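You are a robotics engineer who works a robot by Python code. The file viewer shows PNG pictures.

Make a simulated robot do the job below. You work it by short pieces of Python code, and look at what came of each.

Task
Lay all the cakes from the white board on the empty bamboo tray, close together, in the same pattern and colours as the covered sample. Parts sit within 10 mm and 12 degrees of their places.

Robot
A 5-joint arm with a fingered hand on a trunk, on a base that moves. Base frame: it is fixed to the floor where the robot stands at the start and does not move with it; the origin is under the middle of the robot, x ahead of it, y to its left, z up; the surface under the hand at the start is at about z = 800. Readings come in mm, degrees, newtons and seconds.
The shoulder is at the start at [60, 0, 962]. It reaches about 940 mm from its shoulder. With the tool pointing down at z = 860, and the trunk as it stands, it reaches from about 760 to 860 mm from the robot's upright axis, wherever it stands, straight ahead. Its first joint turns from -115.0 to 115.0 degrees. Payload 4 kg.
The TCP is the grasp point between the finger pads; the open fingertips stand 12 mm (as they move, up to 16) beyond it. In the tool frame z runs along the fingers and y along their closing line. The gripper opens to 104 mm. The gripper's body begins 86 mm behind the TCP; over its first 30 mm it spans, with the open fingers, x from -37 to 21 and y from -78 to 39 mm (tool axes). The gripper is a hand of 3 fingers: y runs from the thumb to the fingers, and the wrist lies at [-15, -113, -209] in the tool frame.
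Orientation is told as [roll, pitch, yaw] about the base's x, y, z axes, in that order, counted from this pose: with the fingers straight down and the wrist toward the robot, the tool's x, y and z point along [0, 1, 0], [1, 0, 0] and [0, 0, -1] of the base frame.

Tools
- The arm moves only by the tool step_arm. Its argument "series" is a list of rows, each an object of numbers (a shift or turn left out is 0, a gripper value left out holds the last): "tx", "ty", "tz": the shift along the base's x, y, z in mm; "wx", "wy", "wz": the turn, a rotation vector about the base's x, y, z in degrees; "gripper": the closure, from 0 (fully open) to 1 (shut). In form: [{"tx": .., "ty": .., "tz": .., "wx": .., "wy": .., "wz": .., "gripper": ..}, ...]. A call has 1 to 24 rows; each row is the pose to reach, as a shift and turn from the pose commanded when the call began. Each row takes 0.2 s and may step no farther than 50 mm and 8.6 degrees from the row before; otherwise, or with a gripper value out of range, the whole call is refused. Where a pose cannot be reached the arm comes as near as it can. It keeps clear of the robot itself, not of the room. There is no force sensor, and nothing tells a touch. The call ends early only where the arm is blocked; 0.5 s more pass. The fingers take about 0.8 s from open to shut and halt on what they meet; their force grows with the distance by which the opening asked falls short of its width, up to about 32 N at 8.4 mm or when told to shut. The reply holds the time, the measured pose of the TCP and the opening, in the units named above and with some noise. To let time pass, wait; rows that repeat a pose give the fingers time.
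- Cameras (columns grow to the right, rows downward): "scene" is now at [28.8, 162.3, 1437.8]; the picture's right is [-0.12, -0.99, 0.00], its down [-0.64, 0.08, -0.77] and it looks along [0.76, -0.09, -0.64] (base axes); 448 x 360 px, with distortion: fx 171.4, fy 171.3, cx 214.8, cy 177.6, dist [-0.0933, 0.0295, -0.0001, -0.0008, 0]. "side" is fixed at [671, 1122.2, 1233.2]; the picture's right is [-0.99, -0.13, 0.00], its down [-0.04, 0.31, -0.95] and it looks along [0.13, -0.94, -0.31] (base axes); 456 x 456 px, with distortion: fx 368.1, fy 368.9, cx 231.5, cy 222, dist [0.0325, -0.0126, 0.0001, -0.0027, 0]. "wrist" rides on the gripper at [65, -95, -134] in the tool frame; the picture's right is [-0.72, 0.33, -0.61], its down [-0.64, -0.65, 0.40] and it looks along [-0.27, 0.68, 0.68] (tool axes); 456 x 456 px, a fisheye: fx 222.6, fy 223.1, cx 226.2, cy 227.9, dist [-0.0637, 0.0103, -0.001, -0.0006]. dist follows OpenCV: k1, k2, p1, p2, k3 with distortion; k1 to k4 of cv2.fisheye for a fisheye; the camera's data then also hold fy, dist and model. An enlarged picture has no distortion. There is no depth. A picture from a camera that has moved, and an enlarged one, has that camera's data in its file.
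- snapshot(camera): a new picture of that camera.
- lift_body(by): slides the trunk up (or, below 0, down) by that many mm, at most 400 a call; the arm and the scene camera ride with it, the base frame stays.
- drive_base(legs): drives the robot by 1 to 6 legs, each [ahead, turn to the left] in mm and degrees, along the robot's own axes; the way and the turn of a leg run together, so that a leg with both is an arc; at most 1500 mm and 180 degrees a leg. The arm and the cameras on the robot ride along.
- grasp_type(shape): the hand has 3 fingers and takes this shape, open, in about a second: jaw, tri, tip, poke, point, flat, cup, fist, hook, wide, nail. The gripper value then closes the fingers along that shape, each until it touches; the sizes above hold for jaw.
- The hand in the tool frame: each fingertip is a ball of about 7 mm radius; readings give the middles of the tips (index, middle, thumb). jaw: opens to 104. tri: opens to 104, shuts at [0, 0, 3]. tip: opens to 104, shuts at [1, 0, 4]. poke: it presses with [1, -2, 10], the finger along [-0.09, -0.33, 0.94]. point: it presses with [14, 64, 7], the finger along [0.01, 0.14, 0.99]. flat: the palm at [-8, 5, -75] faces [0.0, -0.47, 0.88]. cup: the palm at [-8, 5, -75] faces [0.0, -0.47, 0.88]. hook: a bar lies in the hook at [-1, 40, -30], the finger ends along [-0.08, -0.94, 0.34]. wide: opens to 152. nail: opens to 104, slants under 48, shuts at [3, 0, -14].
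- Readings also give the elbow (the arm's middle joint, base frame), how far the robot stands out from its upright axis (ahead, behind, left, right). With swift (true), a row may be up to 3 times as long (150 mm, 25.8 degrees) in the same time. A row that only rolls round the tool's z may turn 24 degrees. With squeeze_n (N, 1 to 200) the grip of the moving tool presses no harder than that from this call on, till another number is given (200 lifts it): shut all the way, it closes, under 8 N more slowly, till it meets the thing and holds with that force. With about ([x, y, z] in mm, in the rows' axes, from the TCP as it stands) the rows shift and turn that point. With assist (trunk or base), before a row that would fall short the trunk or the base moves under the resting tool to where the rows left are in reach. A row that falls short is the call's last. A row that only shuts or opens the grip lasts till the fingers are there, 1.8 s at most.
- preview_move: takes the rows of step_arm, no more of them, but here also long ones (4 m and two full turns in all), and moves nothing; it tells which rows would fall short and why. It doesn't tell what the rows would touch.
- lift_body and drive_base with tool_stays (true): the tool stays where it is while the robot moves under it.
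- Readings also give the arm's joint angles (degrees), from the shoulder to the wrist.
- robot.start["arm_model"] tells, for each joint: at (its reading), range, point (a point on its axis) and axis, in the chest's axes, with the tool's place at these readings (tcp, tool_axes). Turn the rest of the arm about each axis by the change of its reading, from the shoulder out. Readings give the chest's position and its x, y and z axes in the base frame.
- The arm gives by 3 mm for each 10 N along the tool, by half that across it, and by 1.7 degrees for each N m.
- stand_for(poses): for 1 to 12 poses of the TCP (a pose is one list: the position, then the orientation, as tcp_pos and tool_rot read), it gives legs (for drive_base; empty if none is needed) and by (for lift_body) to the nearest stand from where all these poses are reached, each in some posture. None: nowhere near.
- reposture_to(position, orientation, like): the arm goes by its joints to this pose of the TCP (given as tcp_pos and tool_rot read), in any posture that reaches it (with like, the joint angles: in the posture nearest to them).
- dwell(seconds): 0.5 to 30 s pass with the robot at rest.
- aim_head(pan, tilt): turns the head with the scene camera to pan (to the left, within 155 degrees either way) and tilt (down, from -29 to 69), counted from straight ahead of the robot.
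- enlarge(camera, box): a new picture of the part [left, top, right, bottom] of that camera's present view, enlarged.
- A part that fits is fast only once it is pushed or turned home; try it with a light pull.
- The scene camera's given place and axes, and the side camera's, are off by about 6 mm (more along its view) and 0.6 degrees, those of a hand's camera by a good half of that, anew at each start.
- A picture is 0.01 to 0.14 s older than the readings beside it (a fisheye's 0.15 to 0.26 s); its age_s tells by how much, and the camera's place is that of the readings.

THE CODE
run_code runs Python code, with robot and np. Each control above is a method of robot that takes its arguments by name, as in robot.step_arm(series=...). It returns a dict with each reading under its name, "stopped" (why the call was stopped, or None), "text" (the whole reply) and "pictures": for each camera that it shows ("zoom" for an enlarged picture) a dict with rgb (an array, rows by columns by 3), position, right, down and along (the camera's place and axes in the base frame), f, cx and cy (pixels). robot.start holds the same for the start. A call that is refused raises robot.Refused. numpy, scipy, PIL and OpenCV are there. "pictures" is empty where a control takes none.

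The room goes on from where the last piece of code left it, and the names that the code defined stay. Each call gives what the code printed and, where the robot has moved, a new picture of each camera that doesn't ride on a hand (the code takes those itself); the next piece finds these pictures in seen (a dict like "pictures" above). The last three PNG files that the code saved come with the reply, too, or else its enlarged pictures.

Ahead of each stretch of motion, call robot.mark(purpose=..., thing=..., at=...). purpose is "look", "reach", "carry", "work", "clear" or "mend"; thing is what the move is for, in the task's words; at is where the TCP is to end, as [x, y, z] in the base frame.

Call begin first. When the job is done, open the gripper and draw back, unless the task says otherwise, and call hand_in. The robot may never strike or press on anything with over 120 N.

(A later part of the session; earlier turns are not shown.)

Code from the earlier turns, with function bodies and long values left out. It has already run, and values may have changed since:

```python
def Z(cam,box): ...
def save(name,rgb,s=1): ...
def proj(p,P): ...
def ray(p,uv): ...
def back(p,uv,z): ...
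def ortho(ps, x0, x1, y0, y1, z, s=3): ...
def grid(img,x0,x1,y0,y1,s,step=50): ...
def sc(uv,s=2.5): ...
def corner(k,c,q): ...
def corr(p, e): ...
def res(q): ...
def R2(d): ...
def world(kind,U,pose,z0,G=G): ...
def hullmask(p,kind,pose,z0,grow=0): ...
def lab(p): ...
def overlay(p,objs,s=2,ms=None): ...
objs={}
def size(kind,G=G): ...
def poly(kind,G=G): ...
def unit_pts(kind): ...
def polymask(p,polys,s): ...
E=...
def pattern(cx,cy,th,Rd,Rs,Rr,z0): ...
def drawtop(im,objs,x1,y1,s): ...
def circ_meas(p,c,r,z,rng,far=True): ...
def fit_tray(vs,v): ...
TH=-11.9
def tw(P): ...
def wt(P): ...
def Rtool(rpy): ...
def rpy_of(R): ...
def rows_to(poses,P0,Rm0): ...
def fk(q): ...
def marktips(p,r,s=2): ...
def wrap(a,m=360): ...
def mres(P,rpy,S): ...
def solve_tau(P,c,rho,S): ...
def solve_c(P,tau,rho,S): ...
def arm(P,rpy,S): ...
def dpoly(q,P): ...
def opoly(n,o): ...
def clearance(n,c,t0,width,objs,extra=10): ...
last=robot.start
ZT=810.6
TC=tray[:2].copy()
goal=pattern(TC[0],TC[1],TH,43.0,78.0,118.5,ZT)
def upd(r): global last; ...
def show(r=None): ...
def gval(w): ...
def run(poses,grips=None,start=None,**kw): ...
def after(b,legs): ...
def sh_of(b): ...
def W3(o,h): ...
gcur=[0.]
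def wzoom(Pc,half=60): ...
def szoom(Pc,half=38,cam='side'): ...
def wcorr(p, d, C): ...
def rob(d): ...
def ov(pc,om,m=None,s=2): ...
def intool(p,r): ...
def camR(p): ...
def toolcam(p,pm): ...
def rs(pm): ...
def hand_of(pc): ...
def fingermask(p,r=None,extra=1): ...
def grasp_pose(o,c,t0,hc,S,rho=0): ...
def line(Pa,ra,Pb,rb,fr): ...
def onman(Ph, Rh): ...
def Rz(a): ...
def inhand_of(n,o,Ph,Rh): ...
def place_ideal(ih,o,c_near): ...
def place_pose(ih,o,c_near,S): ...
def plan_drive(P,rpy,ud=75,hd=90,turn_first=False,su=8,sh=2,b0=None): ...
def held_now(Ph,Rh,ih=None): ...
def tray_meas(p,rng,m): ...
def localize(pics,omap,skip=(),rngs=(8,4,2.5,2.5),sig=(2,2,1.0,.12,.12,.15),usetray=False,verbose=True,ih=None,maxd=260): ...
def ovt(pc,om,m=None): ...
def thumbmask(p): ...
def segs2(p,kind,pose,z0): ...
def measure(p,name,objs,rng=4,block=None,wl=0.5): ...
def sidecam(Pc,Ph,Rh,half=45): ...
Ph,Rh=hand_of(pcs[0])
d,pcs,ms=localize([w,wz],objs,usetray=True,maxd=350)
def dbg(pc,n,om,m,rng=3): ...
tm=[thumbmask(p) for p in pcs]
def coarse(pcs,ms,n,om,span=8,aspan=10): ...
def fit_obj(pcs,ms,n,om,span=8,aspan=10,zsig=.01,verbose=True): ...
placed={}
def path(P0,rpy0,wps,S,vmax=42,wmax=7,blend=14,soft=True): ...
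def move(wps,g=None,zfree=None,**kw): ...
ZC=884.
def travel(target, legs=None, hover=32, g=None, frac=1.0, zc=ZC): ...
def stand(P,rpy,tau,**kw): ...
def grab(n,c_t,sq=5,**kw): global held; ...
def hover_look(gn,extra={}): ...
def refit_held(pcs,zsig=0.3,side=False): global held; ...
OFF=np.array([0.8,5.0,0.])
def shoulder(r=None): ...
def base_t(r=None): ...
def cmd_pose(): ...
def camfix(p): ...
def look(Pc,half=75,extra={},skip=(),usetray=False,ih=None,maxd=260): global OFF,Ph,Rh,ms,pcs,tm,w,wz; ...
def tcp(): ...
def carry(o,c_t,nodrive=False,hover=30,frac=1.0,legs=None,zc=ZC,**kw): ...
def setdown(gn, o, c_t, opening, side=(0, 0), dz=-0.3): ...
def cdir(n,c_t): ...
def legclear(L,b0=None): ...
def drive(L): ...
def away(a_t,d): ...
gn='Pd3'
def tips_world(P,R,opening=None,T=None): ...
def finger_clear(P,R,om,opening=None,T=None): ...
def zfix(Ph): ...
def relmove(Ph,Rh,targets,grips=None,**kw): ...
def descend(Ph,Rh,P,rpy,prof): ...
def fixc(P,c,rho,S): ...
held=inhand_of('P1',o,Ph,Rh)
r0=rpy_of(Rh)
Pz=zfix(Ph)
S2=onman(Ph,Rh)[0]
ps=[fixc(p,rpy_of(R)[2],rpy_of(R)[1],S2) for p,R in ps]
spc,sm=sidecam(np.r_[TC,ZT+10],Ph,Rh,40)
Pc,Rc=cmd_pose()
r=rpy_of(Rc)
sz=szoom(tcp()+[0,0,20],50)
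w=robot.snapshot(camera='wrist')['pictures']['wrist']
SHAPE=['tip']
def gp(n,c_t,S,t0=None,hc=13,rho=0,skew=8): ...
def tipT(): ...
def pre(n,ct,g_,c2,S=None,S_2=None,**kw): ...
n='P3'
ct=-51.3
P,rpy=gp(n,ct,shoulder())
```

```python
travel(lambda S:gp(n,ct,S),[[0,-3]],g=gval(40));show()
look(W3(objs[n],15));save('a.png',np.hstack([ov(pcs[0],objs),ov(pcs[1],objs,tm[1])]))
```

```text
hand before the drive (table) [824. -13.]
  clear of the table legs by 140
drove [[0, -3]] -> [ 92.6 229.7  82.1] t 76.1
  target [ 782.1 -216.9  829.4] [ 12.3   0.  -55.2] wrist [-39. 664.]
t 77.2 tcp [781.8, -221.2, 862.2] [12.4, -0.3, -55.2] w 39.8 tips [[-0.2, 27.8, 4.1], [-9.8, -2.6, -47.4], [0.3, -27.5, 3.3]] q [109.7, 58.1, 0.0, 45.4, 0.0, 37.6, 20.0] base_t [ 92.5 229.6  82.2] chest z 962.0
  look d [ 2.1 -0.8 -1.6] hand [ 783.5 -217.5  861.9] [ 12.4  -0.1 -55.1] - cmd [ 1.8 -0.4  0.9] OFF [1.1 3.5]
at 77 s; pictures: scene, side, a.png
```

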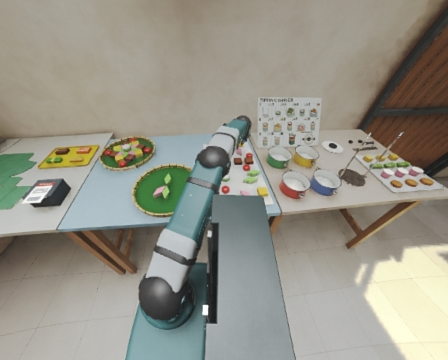

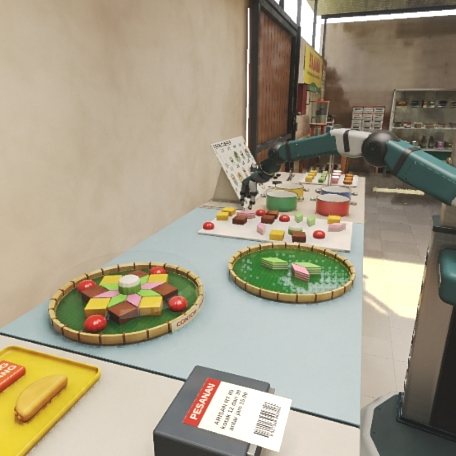

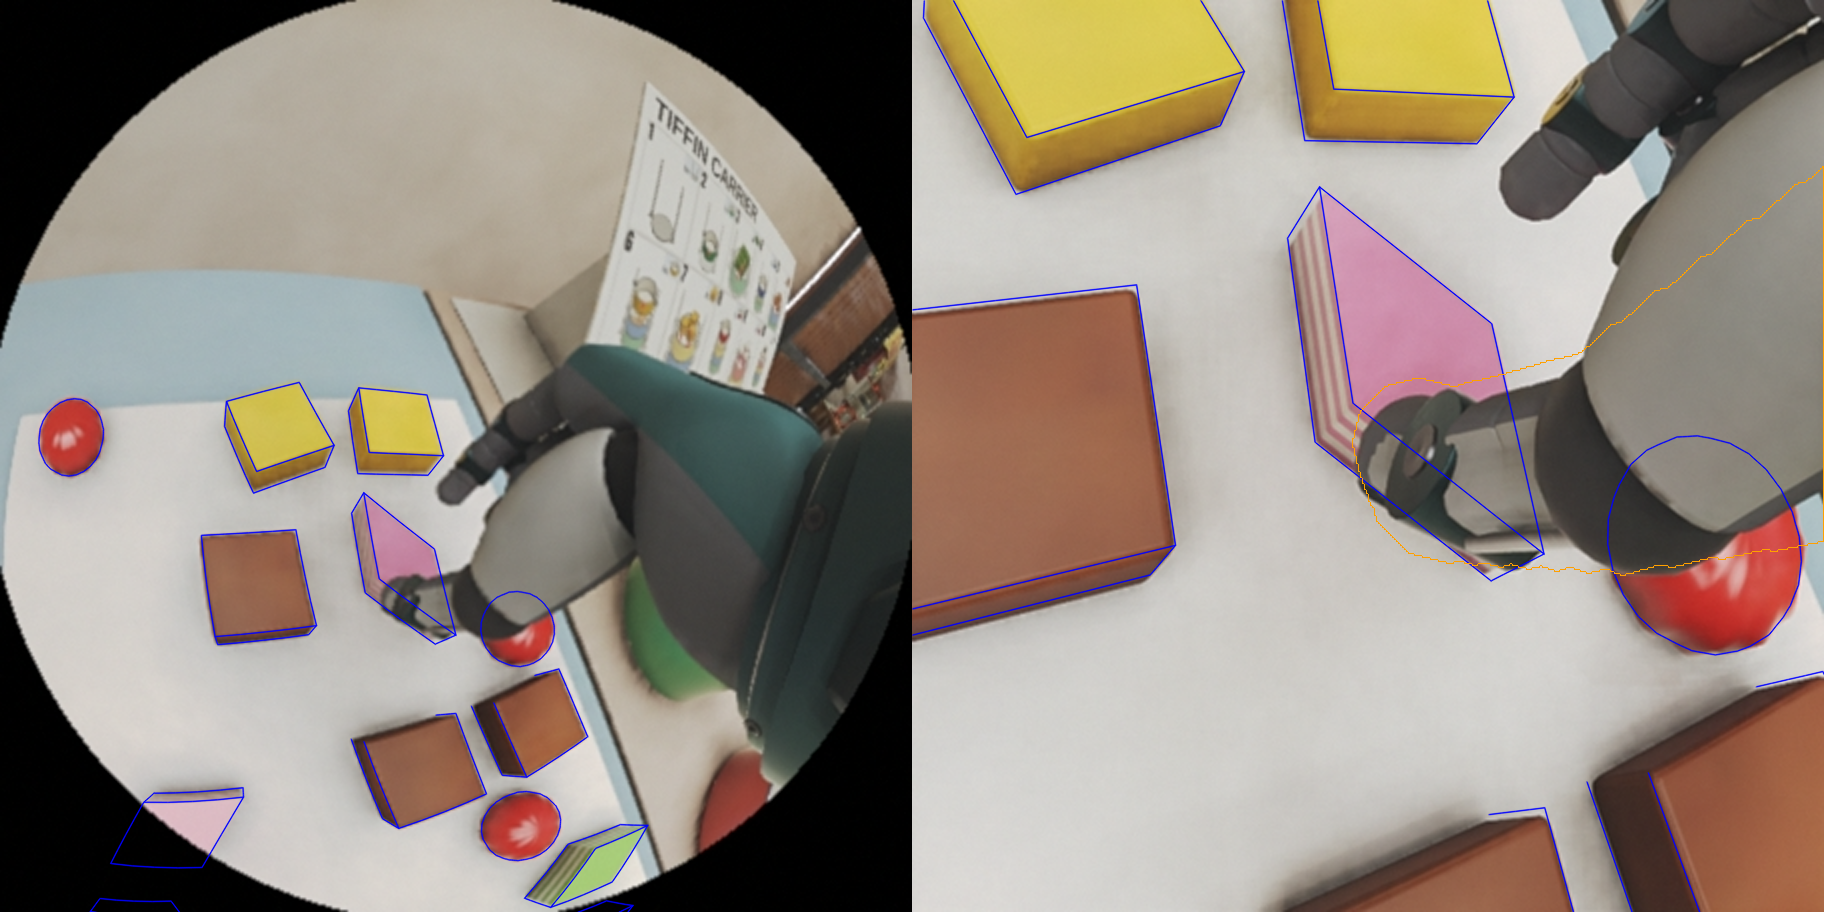

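```python
GREF=np.array([0,0.,3.7])
grab(n,ct,t0=0)
gn='Pd5';carry(goal[gn],-22.5,nodrive=True)
P,rpy,dt=place_pose(held,goal[gn],-22.5+TH,onman(Ph,Rh)[0]);T=np.array(last['fingertips'])[[0,2]];print(last['grip_width'],T,finger_clear(P,Rtool(rpy),placed,None,T),finger_clear(P,Rtool(rpy),placed,37,T))
spc,sm=sidecam(tcp(),Ph,Rh,38);save('c.png',ov(spc,{**placed,'P3':held_now(Ph,Rh)}))
```

```text
look d [ 0.3 -0.4 -1.6] hand [ 783.5 -217.5  861.9] [ 12.4  -0.1 -55.1] - cmd [ 0.  -0.   0.9] OFF [1.1 3.4]
P3 coarse [1. 0. 2.] fit [-0.1 -0.1  0.1  0. ]
  off -2.5 corr [ -1.4   1.1 -32.6] [ 12.3   0.  -55.1]
  width 23.6 [[-0.1, 18.9, 4.0], [-9.2, -4.2, -52.0], [0.4, -20.4, 2.8]]
  look d [-1.4 -1.1 -0.1] hand [ 781.7 -216.9  828.4] [ 12.1   0.3 -55.1] - cmd [-0.8  0.4 -0.5] OFF [0.3 3.8]
  hand-plan [-0.4 -0.5 -0.8]
P3 coarse [-1.  2.  2.] fit [-1.   1.2  1.5  0. ]
  in hand [-0.1 -1.7  5.9]
  target [591.3 197.8 827.4] [ 12.4   0.3 -27.9] wrist [-12. 319.]
  look d [ 0.6 -1.   0. ] hand [591.1 197.7 859.3] [ 12.4   0.3 -27.9] - cmd [-0.  -0.2  1.7] OFF [0.3 3.6]
P3 coarse [0. 2. 0.] fit [0.4 1.1 0.3 0. ]
  tilt change 0.4 corr [ -0.2  -1.  -31.9]
25.5 [[ -0.1  18.9   4. ]
 [  1.4 -20.5   3.2]] [(25.5, 'Gd4'), (2.9, 'Gd4')] [(29.4, 'Gd4'), (3.6, 'Gd4')]
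at 83 s; pictures: scene, side, a.png, b.png, c.png
```

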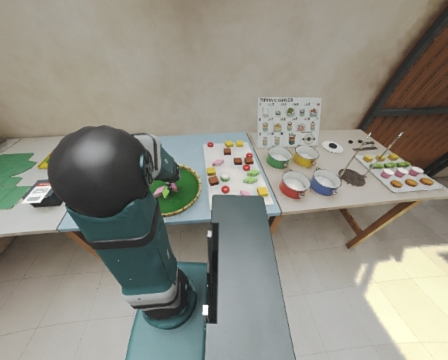

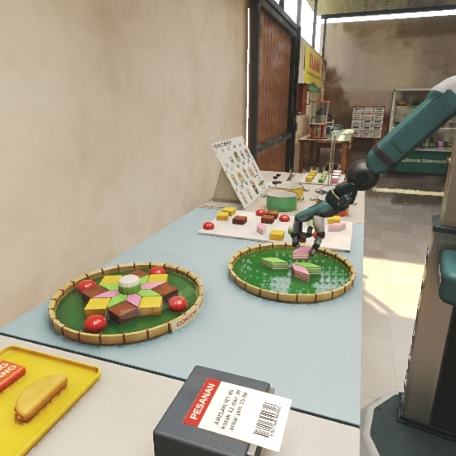

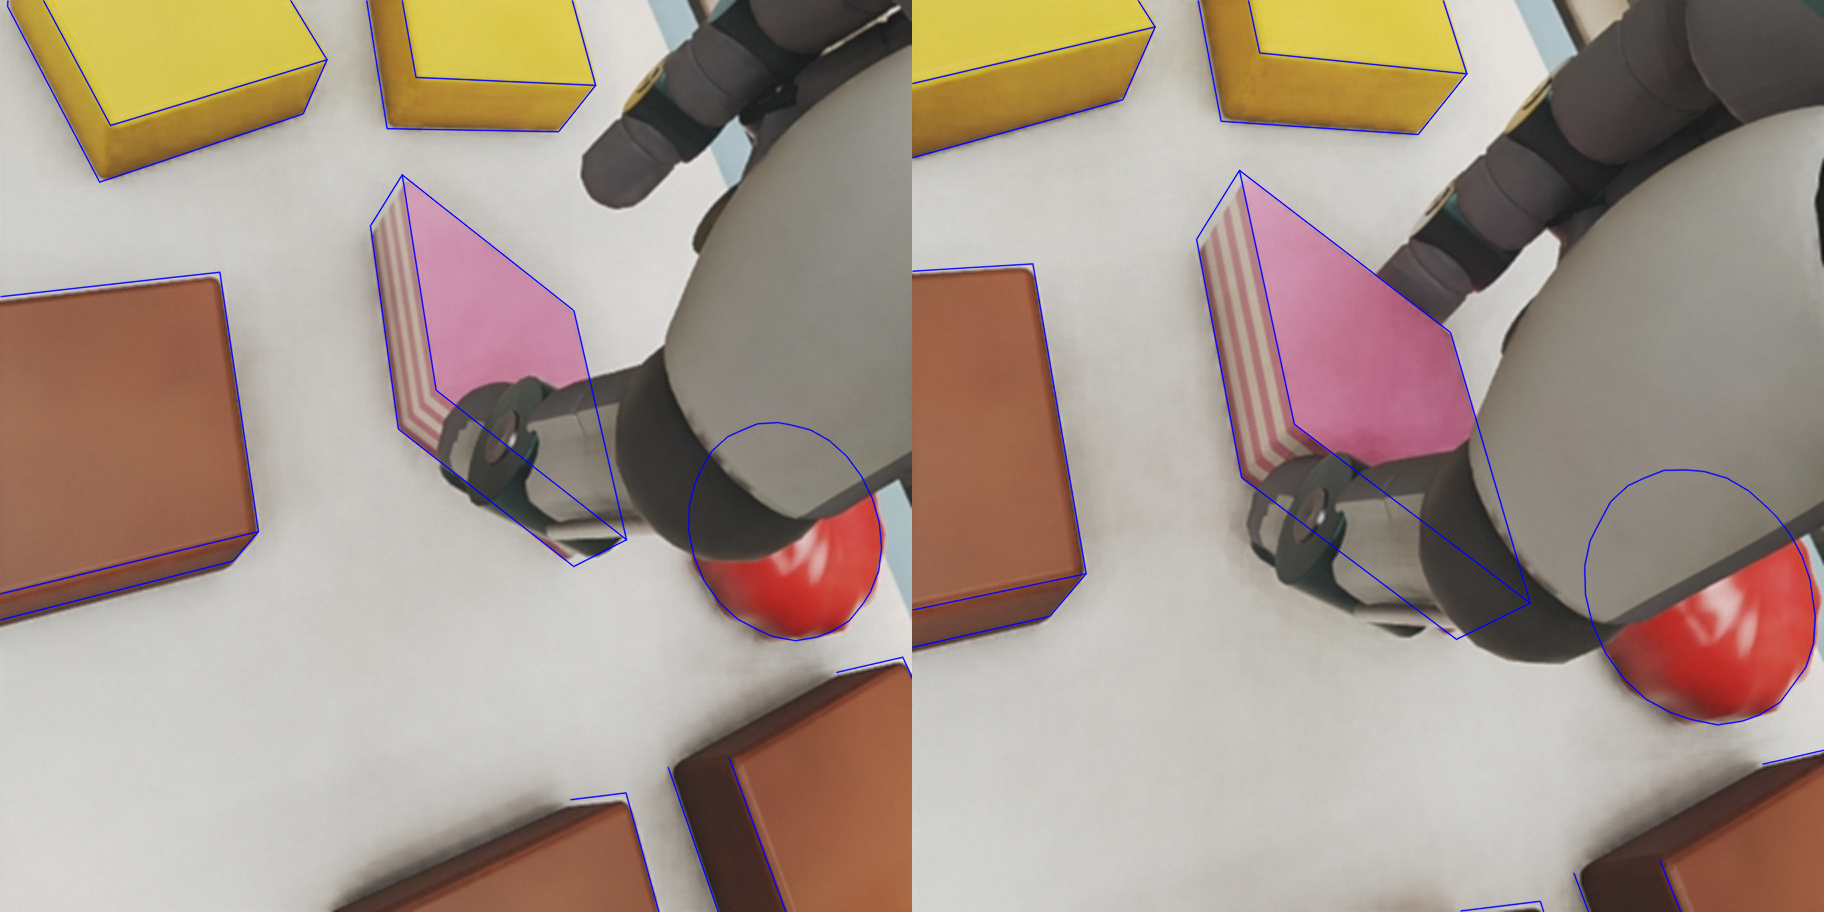

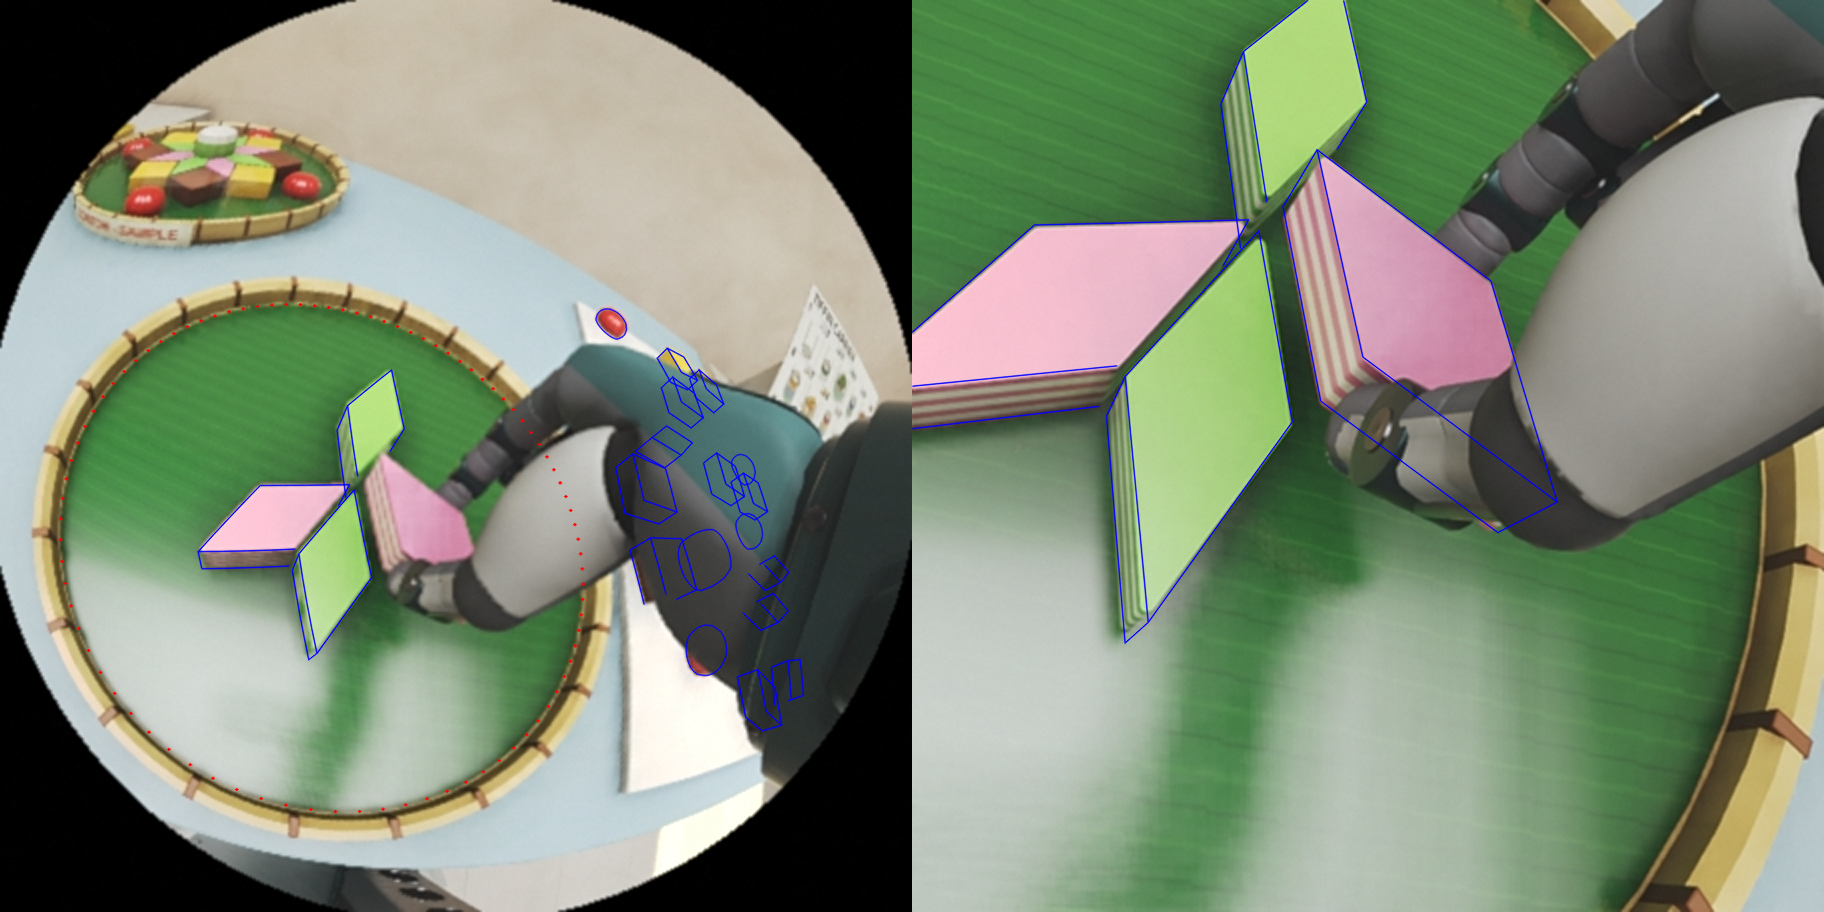

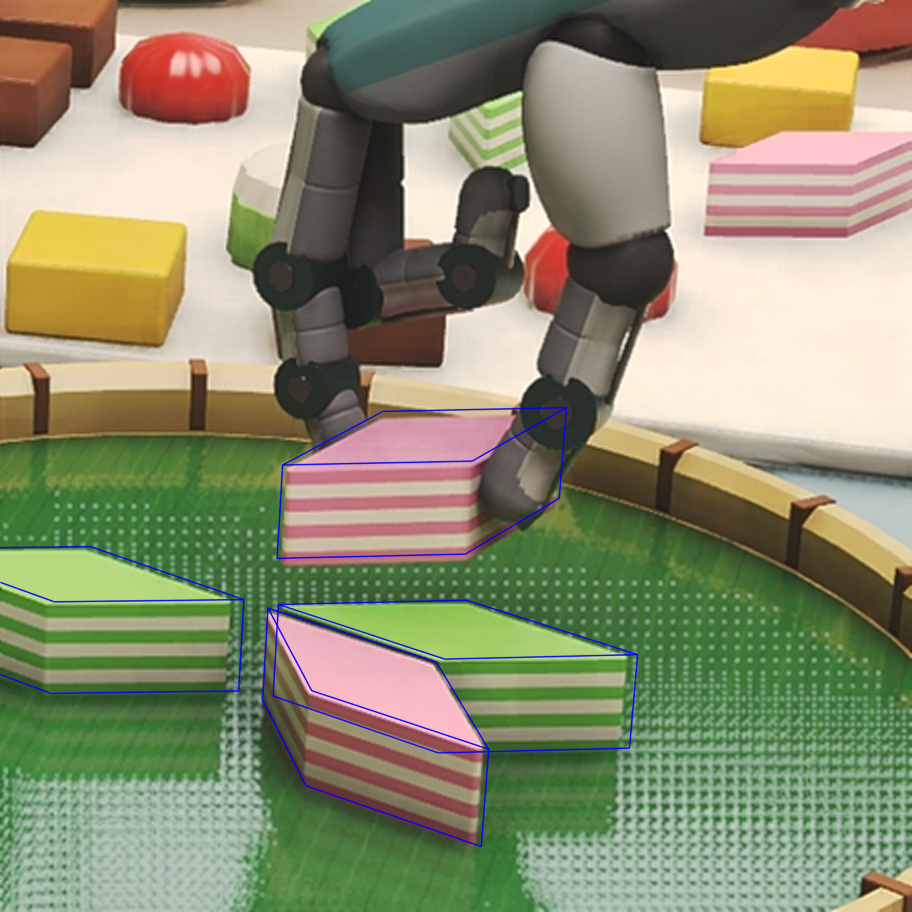

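```python
setdown(gn,goal[gn],-22.5,37,side=away(270,2))
placed['Gd0']=fit_obj(pcs,ms,'Gd0',placed,span=3,aspan=4);print({k:(v-goal[k])[:3].round(1).tolist() for k,v in placed.items()})
pre('P2',-1.2,'Pd7',22.5,skew=11,t0=-1)
n='P2';ct=-1.2
P,rpy=gp(n,ct,shoulder(),skew=11,t0=-1)
robot.mark(purpose='reach',thing='pink diamond cake on the white board',at=(P-OFF).round().tolist())
travel(lambda S:gp(n,ct,S,skew=11,t0=-1),g=gval(40))
grab(n,ct,skew=11,t0=-1)
gn='Pd7';carry(goal[gn],22.5,nodrive=True)
def room(o,c_t,op):
    P,rpy,dt=place_pose(held,o,c_t+TH,onman(Ph,Rh)[0]);T=np.array(last['fingertips']);T=T[[0,2]] if SHAPE[0]=='tip' else T
    print('  room',finger_clear(P,Rtool(rpy),placed,None,T),finger_clear(P,Rtool(rpy),placed,op,T))
room(goal[gn],22.5,36)
```

```text
look d [ 0.8  0.3 -0.5] hand [590.  196.2 827.3] [ 12.2   0.3 -27.9] - cmd [-1.3 -0.3  0.3] OFF [-1.   3.3]
  hand-plan [-0.9 -0.4  0.2] width 34.6
Pd5 coarse [-1.  0.  2.] fit [-1.3 -0.3  0.9  0. ]
Gd0 coarse [0. 0. 0.] fit [ 1.6  0.2 -0.6  0. ]
{'Gd4': [-0.0, 0.2, -0.1], 'Gd0': [-0.0, -0.4, -2.2], 'Pd3': [0.0, -0.7, 0.6], 'Pd5': [-1.3, -0.3, 0.9]}
P2 [ -5.3   0.  -24.1] psi -19.3 q1 101.4 wrist 540 tilt change -1.6 place wrist [-10. 391.]
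   pick room [(48.1, 'B1'), (10.8, 'Y3')] place room [(3.9, 'Gd0'), (5.6, 'Pd5')]
  target [716.7 -65.3 829.3] [ -5.3   0.  -24.1] wrist [-31. 540.]
  look d [ 1.6 -2.5  0.1] hand [718.9 -65.1 863.1] [ -5.2  -0.3 -24.4] - cmd [ 2.5 -0.3  1.8] OFF [1.5 3.1]
P2 coarse [0. 1. 0.] fit [-0.  -0.1 -0.1 -0. ]
  off 0.5 corr [ -2.2  -0.4 -33.8] [ -5.4   0.  -24.2]
  width 26.6 [[0.5, 19.6, 4.4], [-9.4, -2.3, -52.6], [0.3, -21.1, 3.4]]
  look d [-0.1 -0.9 -0.4] hand [716.4 -65.9 828.6] [ -5.5   0.1 -24.1] - cmd [-0.8  0.2 -0.6] OFF [0.7 3.3]
  hand-plan [-0.3 -0.4 -0.7]
P2 coarse [-3.  0. -2.] fit [-2.5  0.6 -1.3  0. ]
  in hand [ 1.3 -2.4  5.8]
  target [652.3 186.7 827.6] [-8.   0.1  1.1] wrist [ -9. 392.]
  look d [ 1.7 -1.3  1.3] hand [651.4 186.6 858.8] [-8.2  0.1  1.4] - cmd [-0.  -0.1  0.8] OFF [0.7 3.2]
P2 coarse [0. 1. 0.] fit [0.1 1.4 1.1 0.1]
  tilt change -1.8 corr [  0.7  -1.4 -31.4]
  room [(5.0, 'Gd0'), (11.5, 'Pd5')] [(5.8, 'Gd0'), (8.1, 'Pd5')]
at 94 s; pictures: scene, side, c.png, a.png, b.png
```

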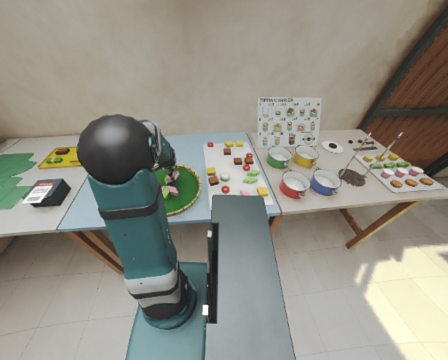

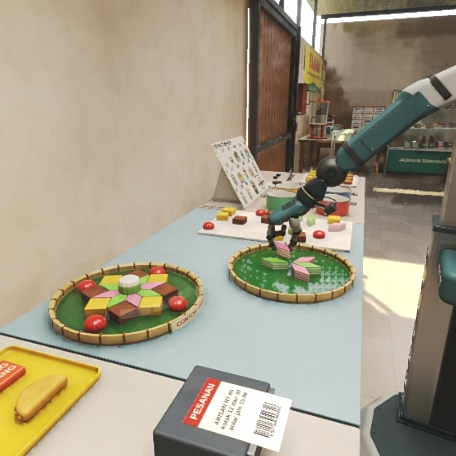

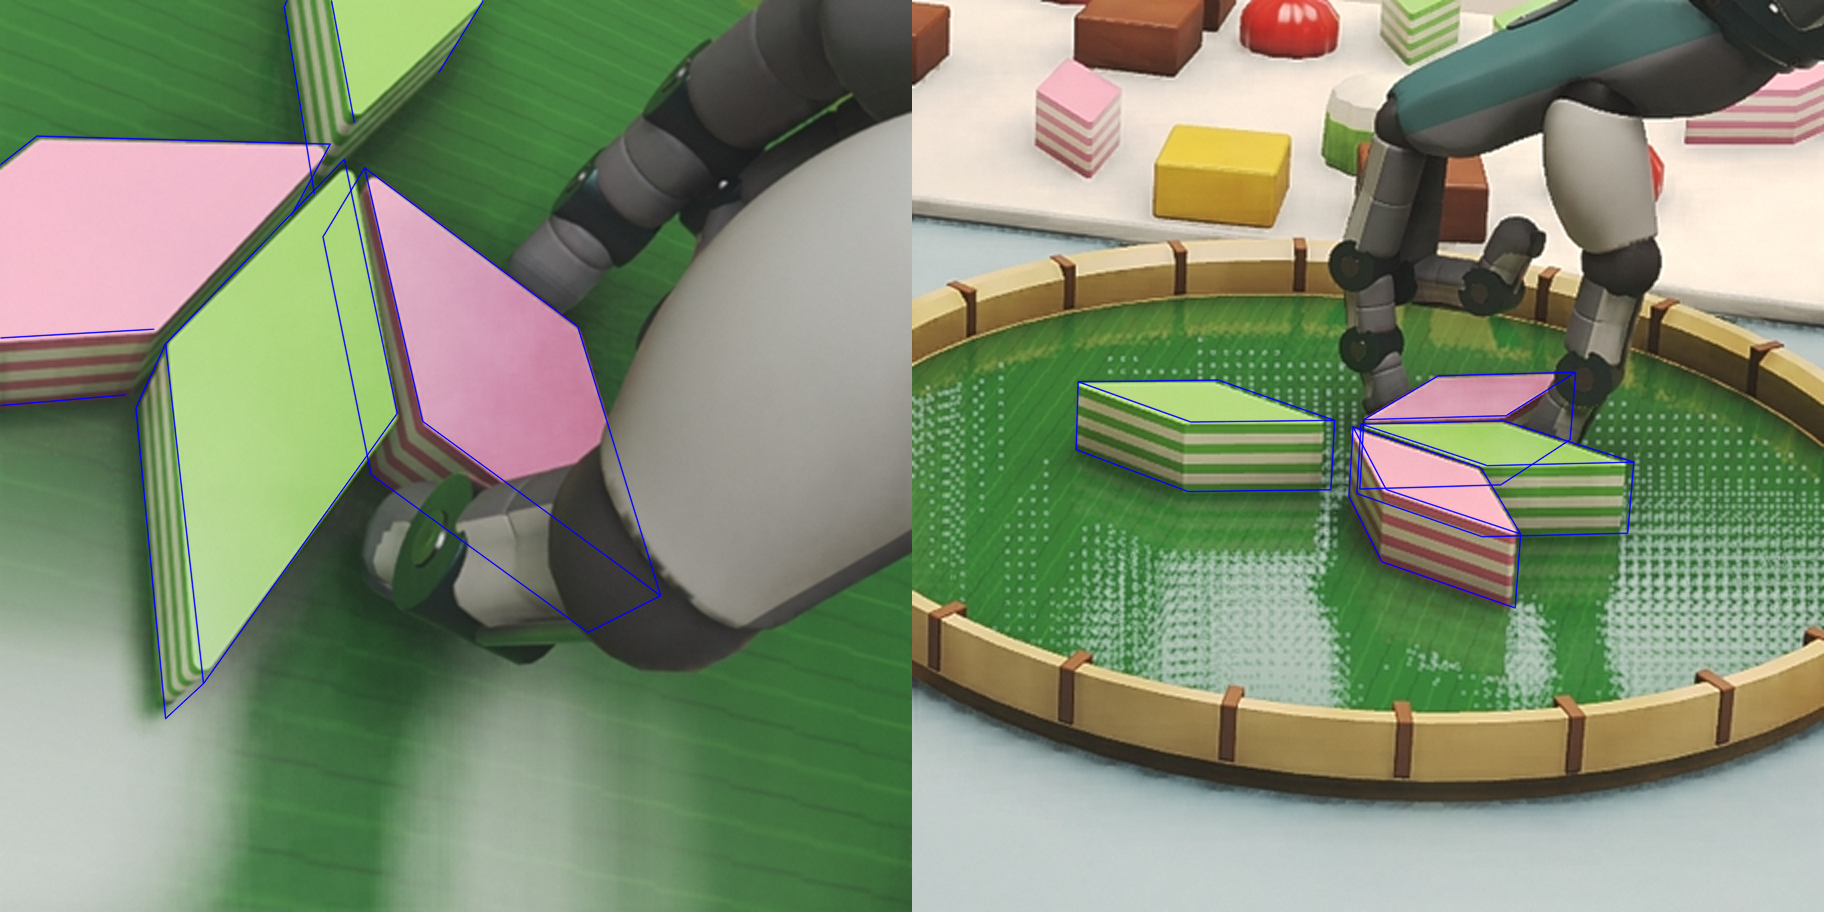

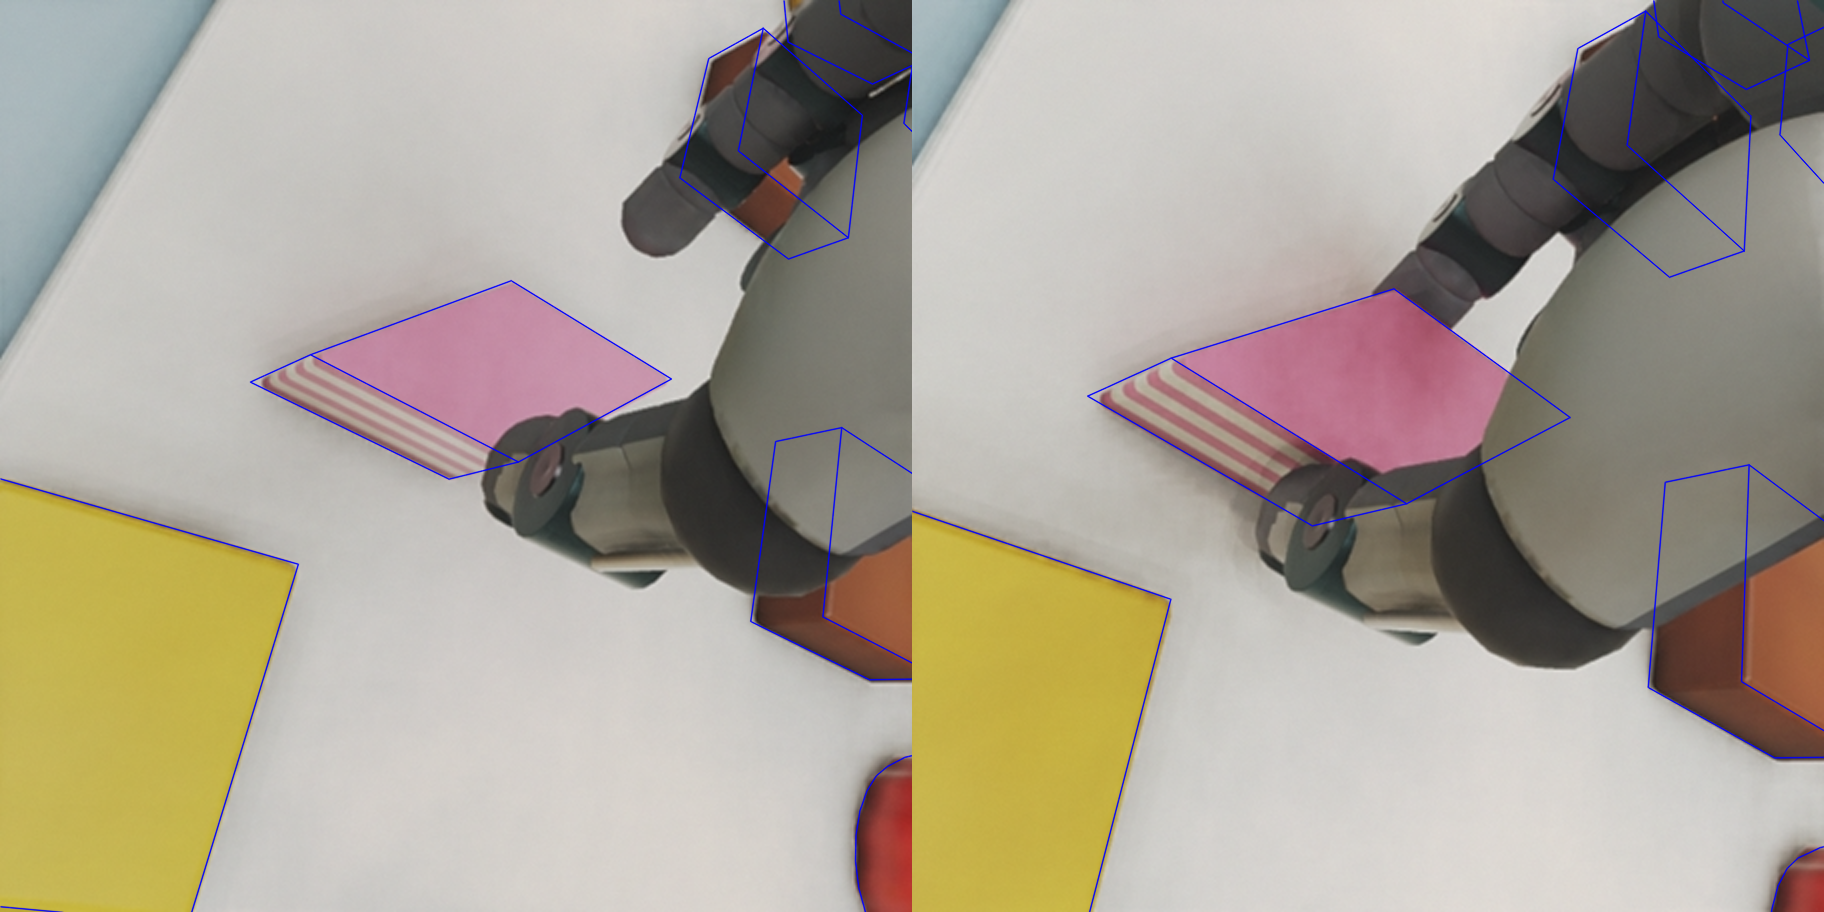

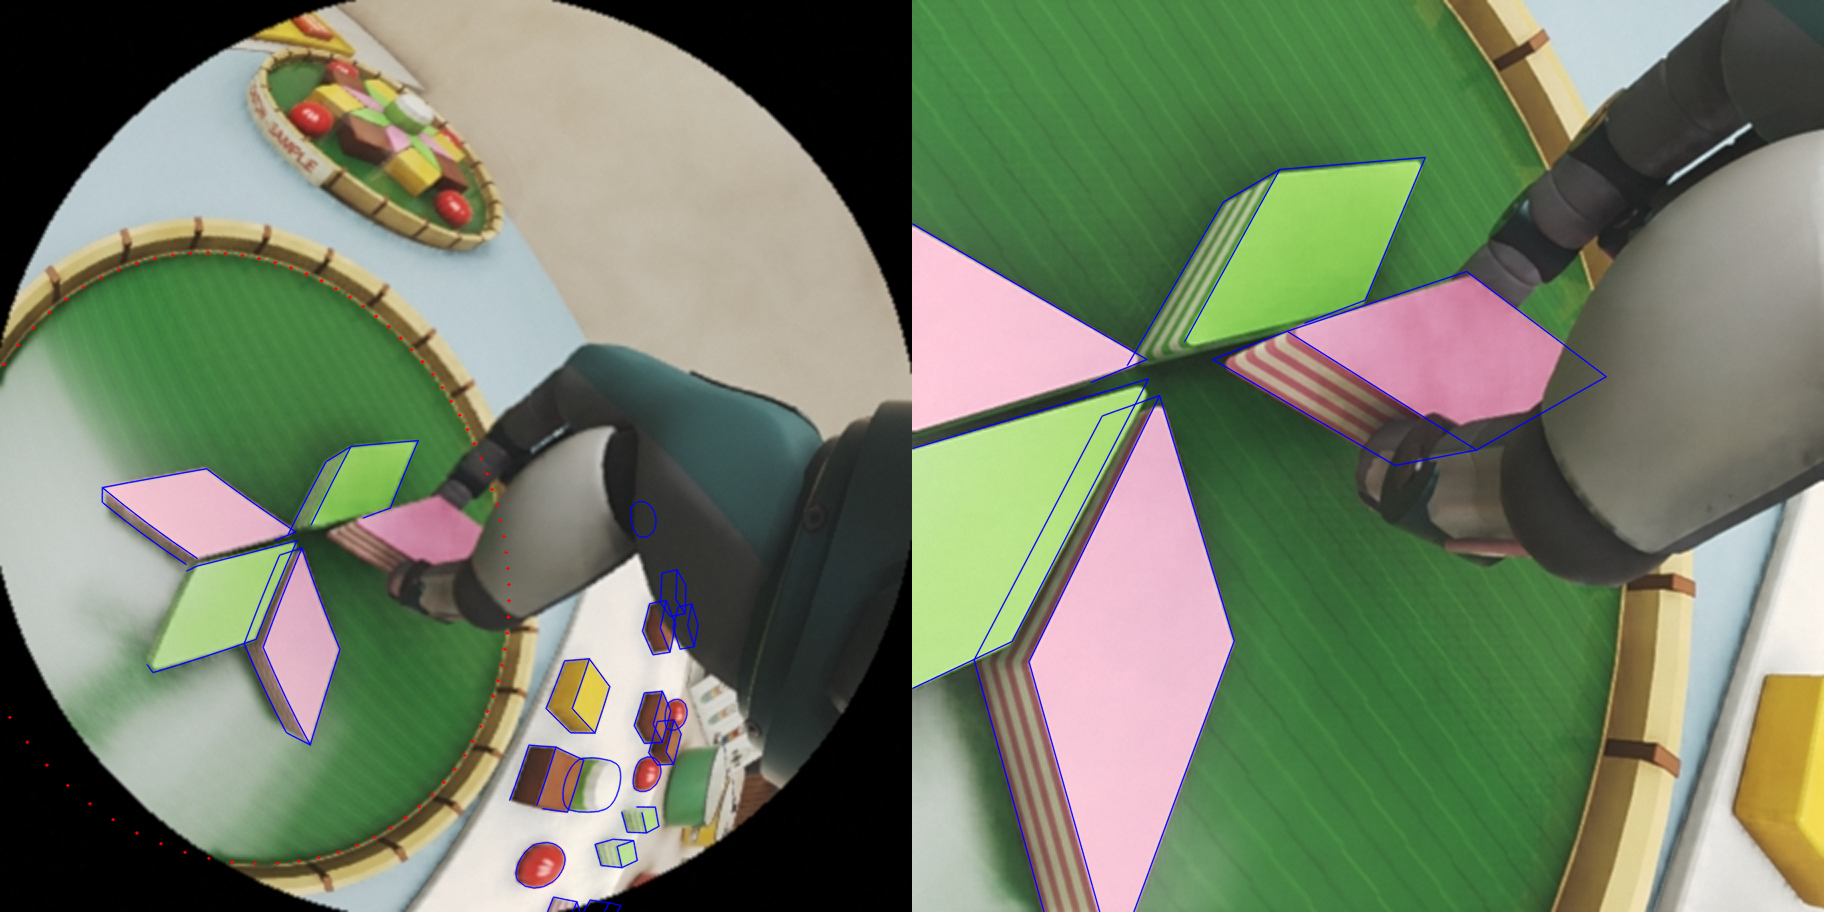

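```python
setdown(gn,goal[gn],22.5,36,side=away(270,2))
def status(): print({k:np.r_[(v-goal[k])[:2],wrap((v-goal[k])[2],{'P':180,'G':180}.get(k[0],90))].round(1).tolist() for k,v in placed.items()})
status()
n='P4';ct=-26.6;kw=dict(skew=10,t0=0.7)
P,rpy=gp(n,ct,sh_of([78,10,90]),**kw);L,b=stand(P,rpy,3,ud=76)
pre(n,ct,'Pd1',-22.5,sh_of(b),sh_of([78,400,90]),**kw)
robot.mark(purpose='reach',thing='pink diamond cake on the white board',at=(P-OFF).round().tolist())
travel(lambda S:gp(n,ct,S,**kw),L,g=gval(40))
grab(n,ct,**kw)
gn='Pd1';carry(goal[gn],-22.5,ud=76)
room(goal[gn],-22.5,36)
```

```text
look d [ 1.2 -0.5  0. ] hand [652.6 186.1 827.8] [-7.2 -0.3 -0.1] - cmd [0.2 1.  1. ] OFF [0.9 4.2]
  hand-plan [0.5 0.9 0.6] width 34.4
Pd7 coarse [ 0.  0. -2.] fit [ 0.4 -0.  -3.2  0. ]
{'Gd4': [-0.0, 0.2, -0.1], 'Gd0': [-0.0, -0.4, -2.2], 'Pd3': [0.0, -0.7, 0.6], 'Pd5': [-1.3, -0.3, 0.9], 'Pd7': [0.4, -0.0, -3.2]}
plan [[-237.8, 7.7]] -> [77.4 -6.8 89.8] q1 102.4 wrist dist 296
P4 [  3.    0.  -28.5] psi -12.6 q1 94.8 wrist 296 tilt change -1.6 place wrist [-23. 418.]
   pick room [(42.0, 'Y4'), (63.5, 'Y4')] place room [(7.6, 'Gd0'), (6.1, 'Pd3')]
  hand before the drive (table) [484. 168.]
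  clear of the table legs by 38
drove [[-237.8, 7.7]] -> [ 76.8 -12.3  89.9] t 100.4
  target [ 459.  -113.8  829.3] [  3.5   0.  -28.5] wrist [-24. 295.]
  look d [-0.1 -3.5 -0.3] hand [ 458.2 -114.2  861.9] [  3.4   0.  -28.1] - cmd [-1.  -0.9  0.7] OFF [-0.2  3.3]
P4 coarse [1. 1. 0.] fit [-0.3 -0.  -0.2 -0. ]
  off -1.6 corr [  0.5   0.4 -32.6] [  3.9   0.  -28.6]
  width 27.2 [[0.5, 19.7, 4.5], [-7.8, -4.3, -52.2], [-0.3, -22.2, 2.7]]
  look d [-0.3 -1.  -0.5] hand [ 458.3 -114.5  828.5] [  3.8   0.2 -28.7] - cmd [-0.1 -0.1 -0.4] OFF [-0.3  3.2]
  hand-plan [-0.4 -0.6 -0.9]
P4 coarse [-1.  2.  4.] fit [-2.1  1.1  2.3 -0. ]
  in hand [-0.2 -2.4  5.8]
plan [[401.1, 0.1]] -> [ 76.1 387.9  90. ] q1 99.8 wrist dist 420
  hand before the drive (table) [599. -25.]
  clear of the table legs by 38
drove [[401.1, 0.1]] -> [ 73.  386.8  89.8] t 108.1
  target [664.5 245.3 827.4] [  4.    0.2 -26.8] wrist [-22. 422.]
  look d [ 1.8 -0.6  0.2] hand [663.9 244.8 860. ] [  4.   -0.1 -26.7] - cmd [-0.5 -0.4  2.4] OFF [-0.8  2.7]
P4 coarse [0. 1. 0.] fit [ 0.7  0.2 -0.2 -0. ]
  tilt change 0.1 corr [ -0.1   0.4 -32.6]
  room [(3.9, 'Gd0'), (9.4, 'Pd3')] [(4.6, 'Gd0'), (6.7, 'Pd3')]
at 109 s; pictures: scene, side, c.png, a.png, b.png
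```

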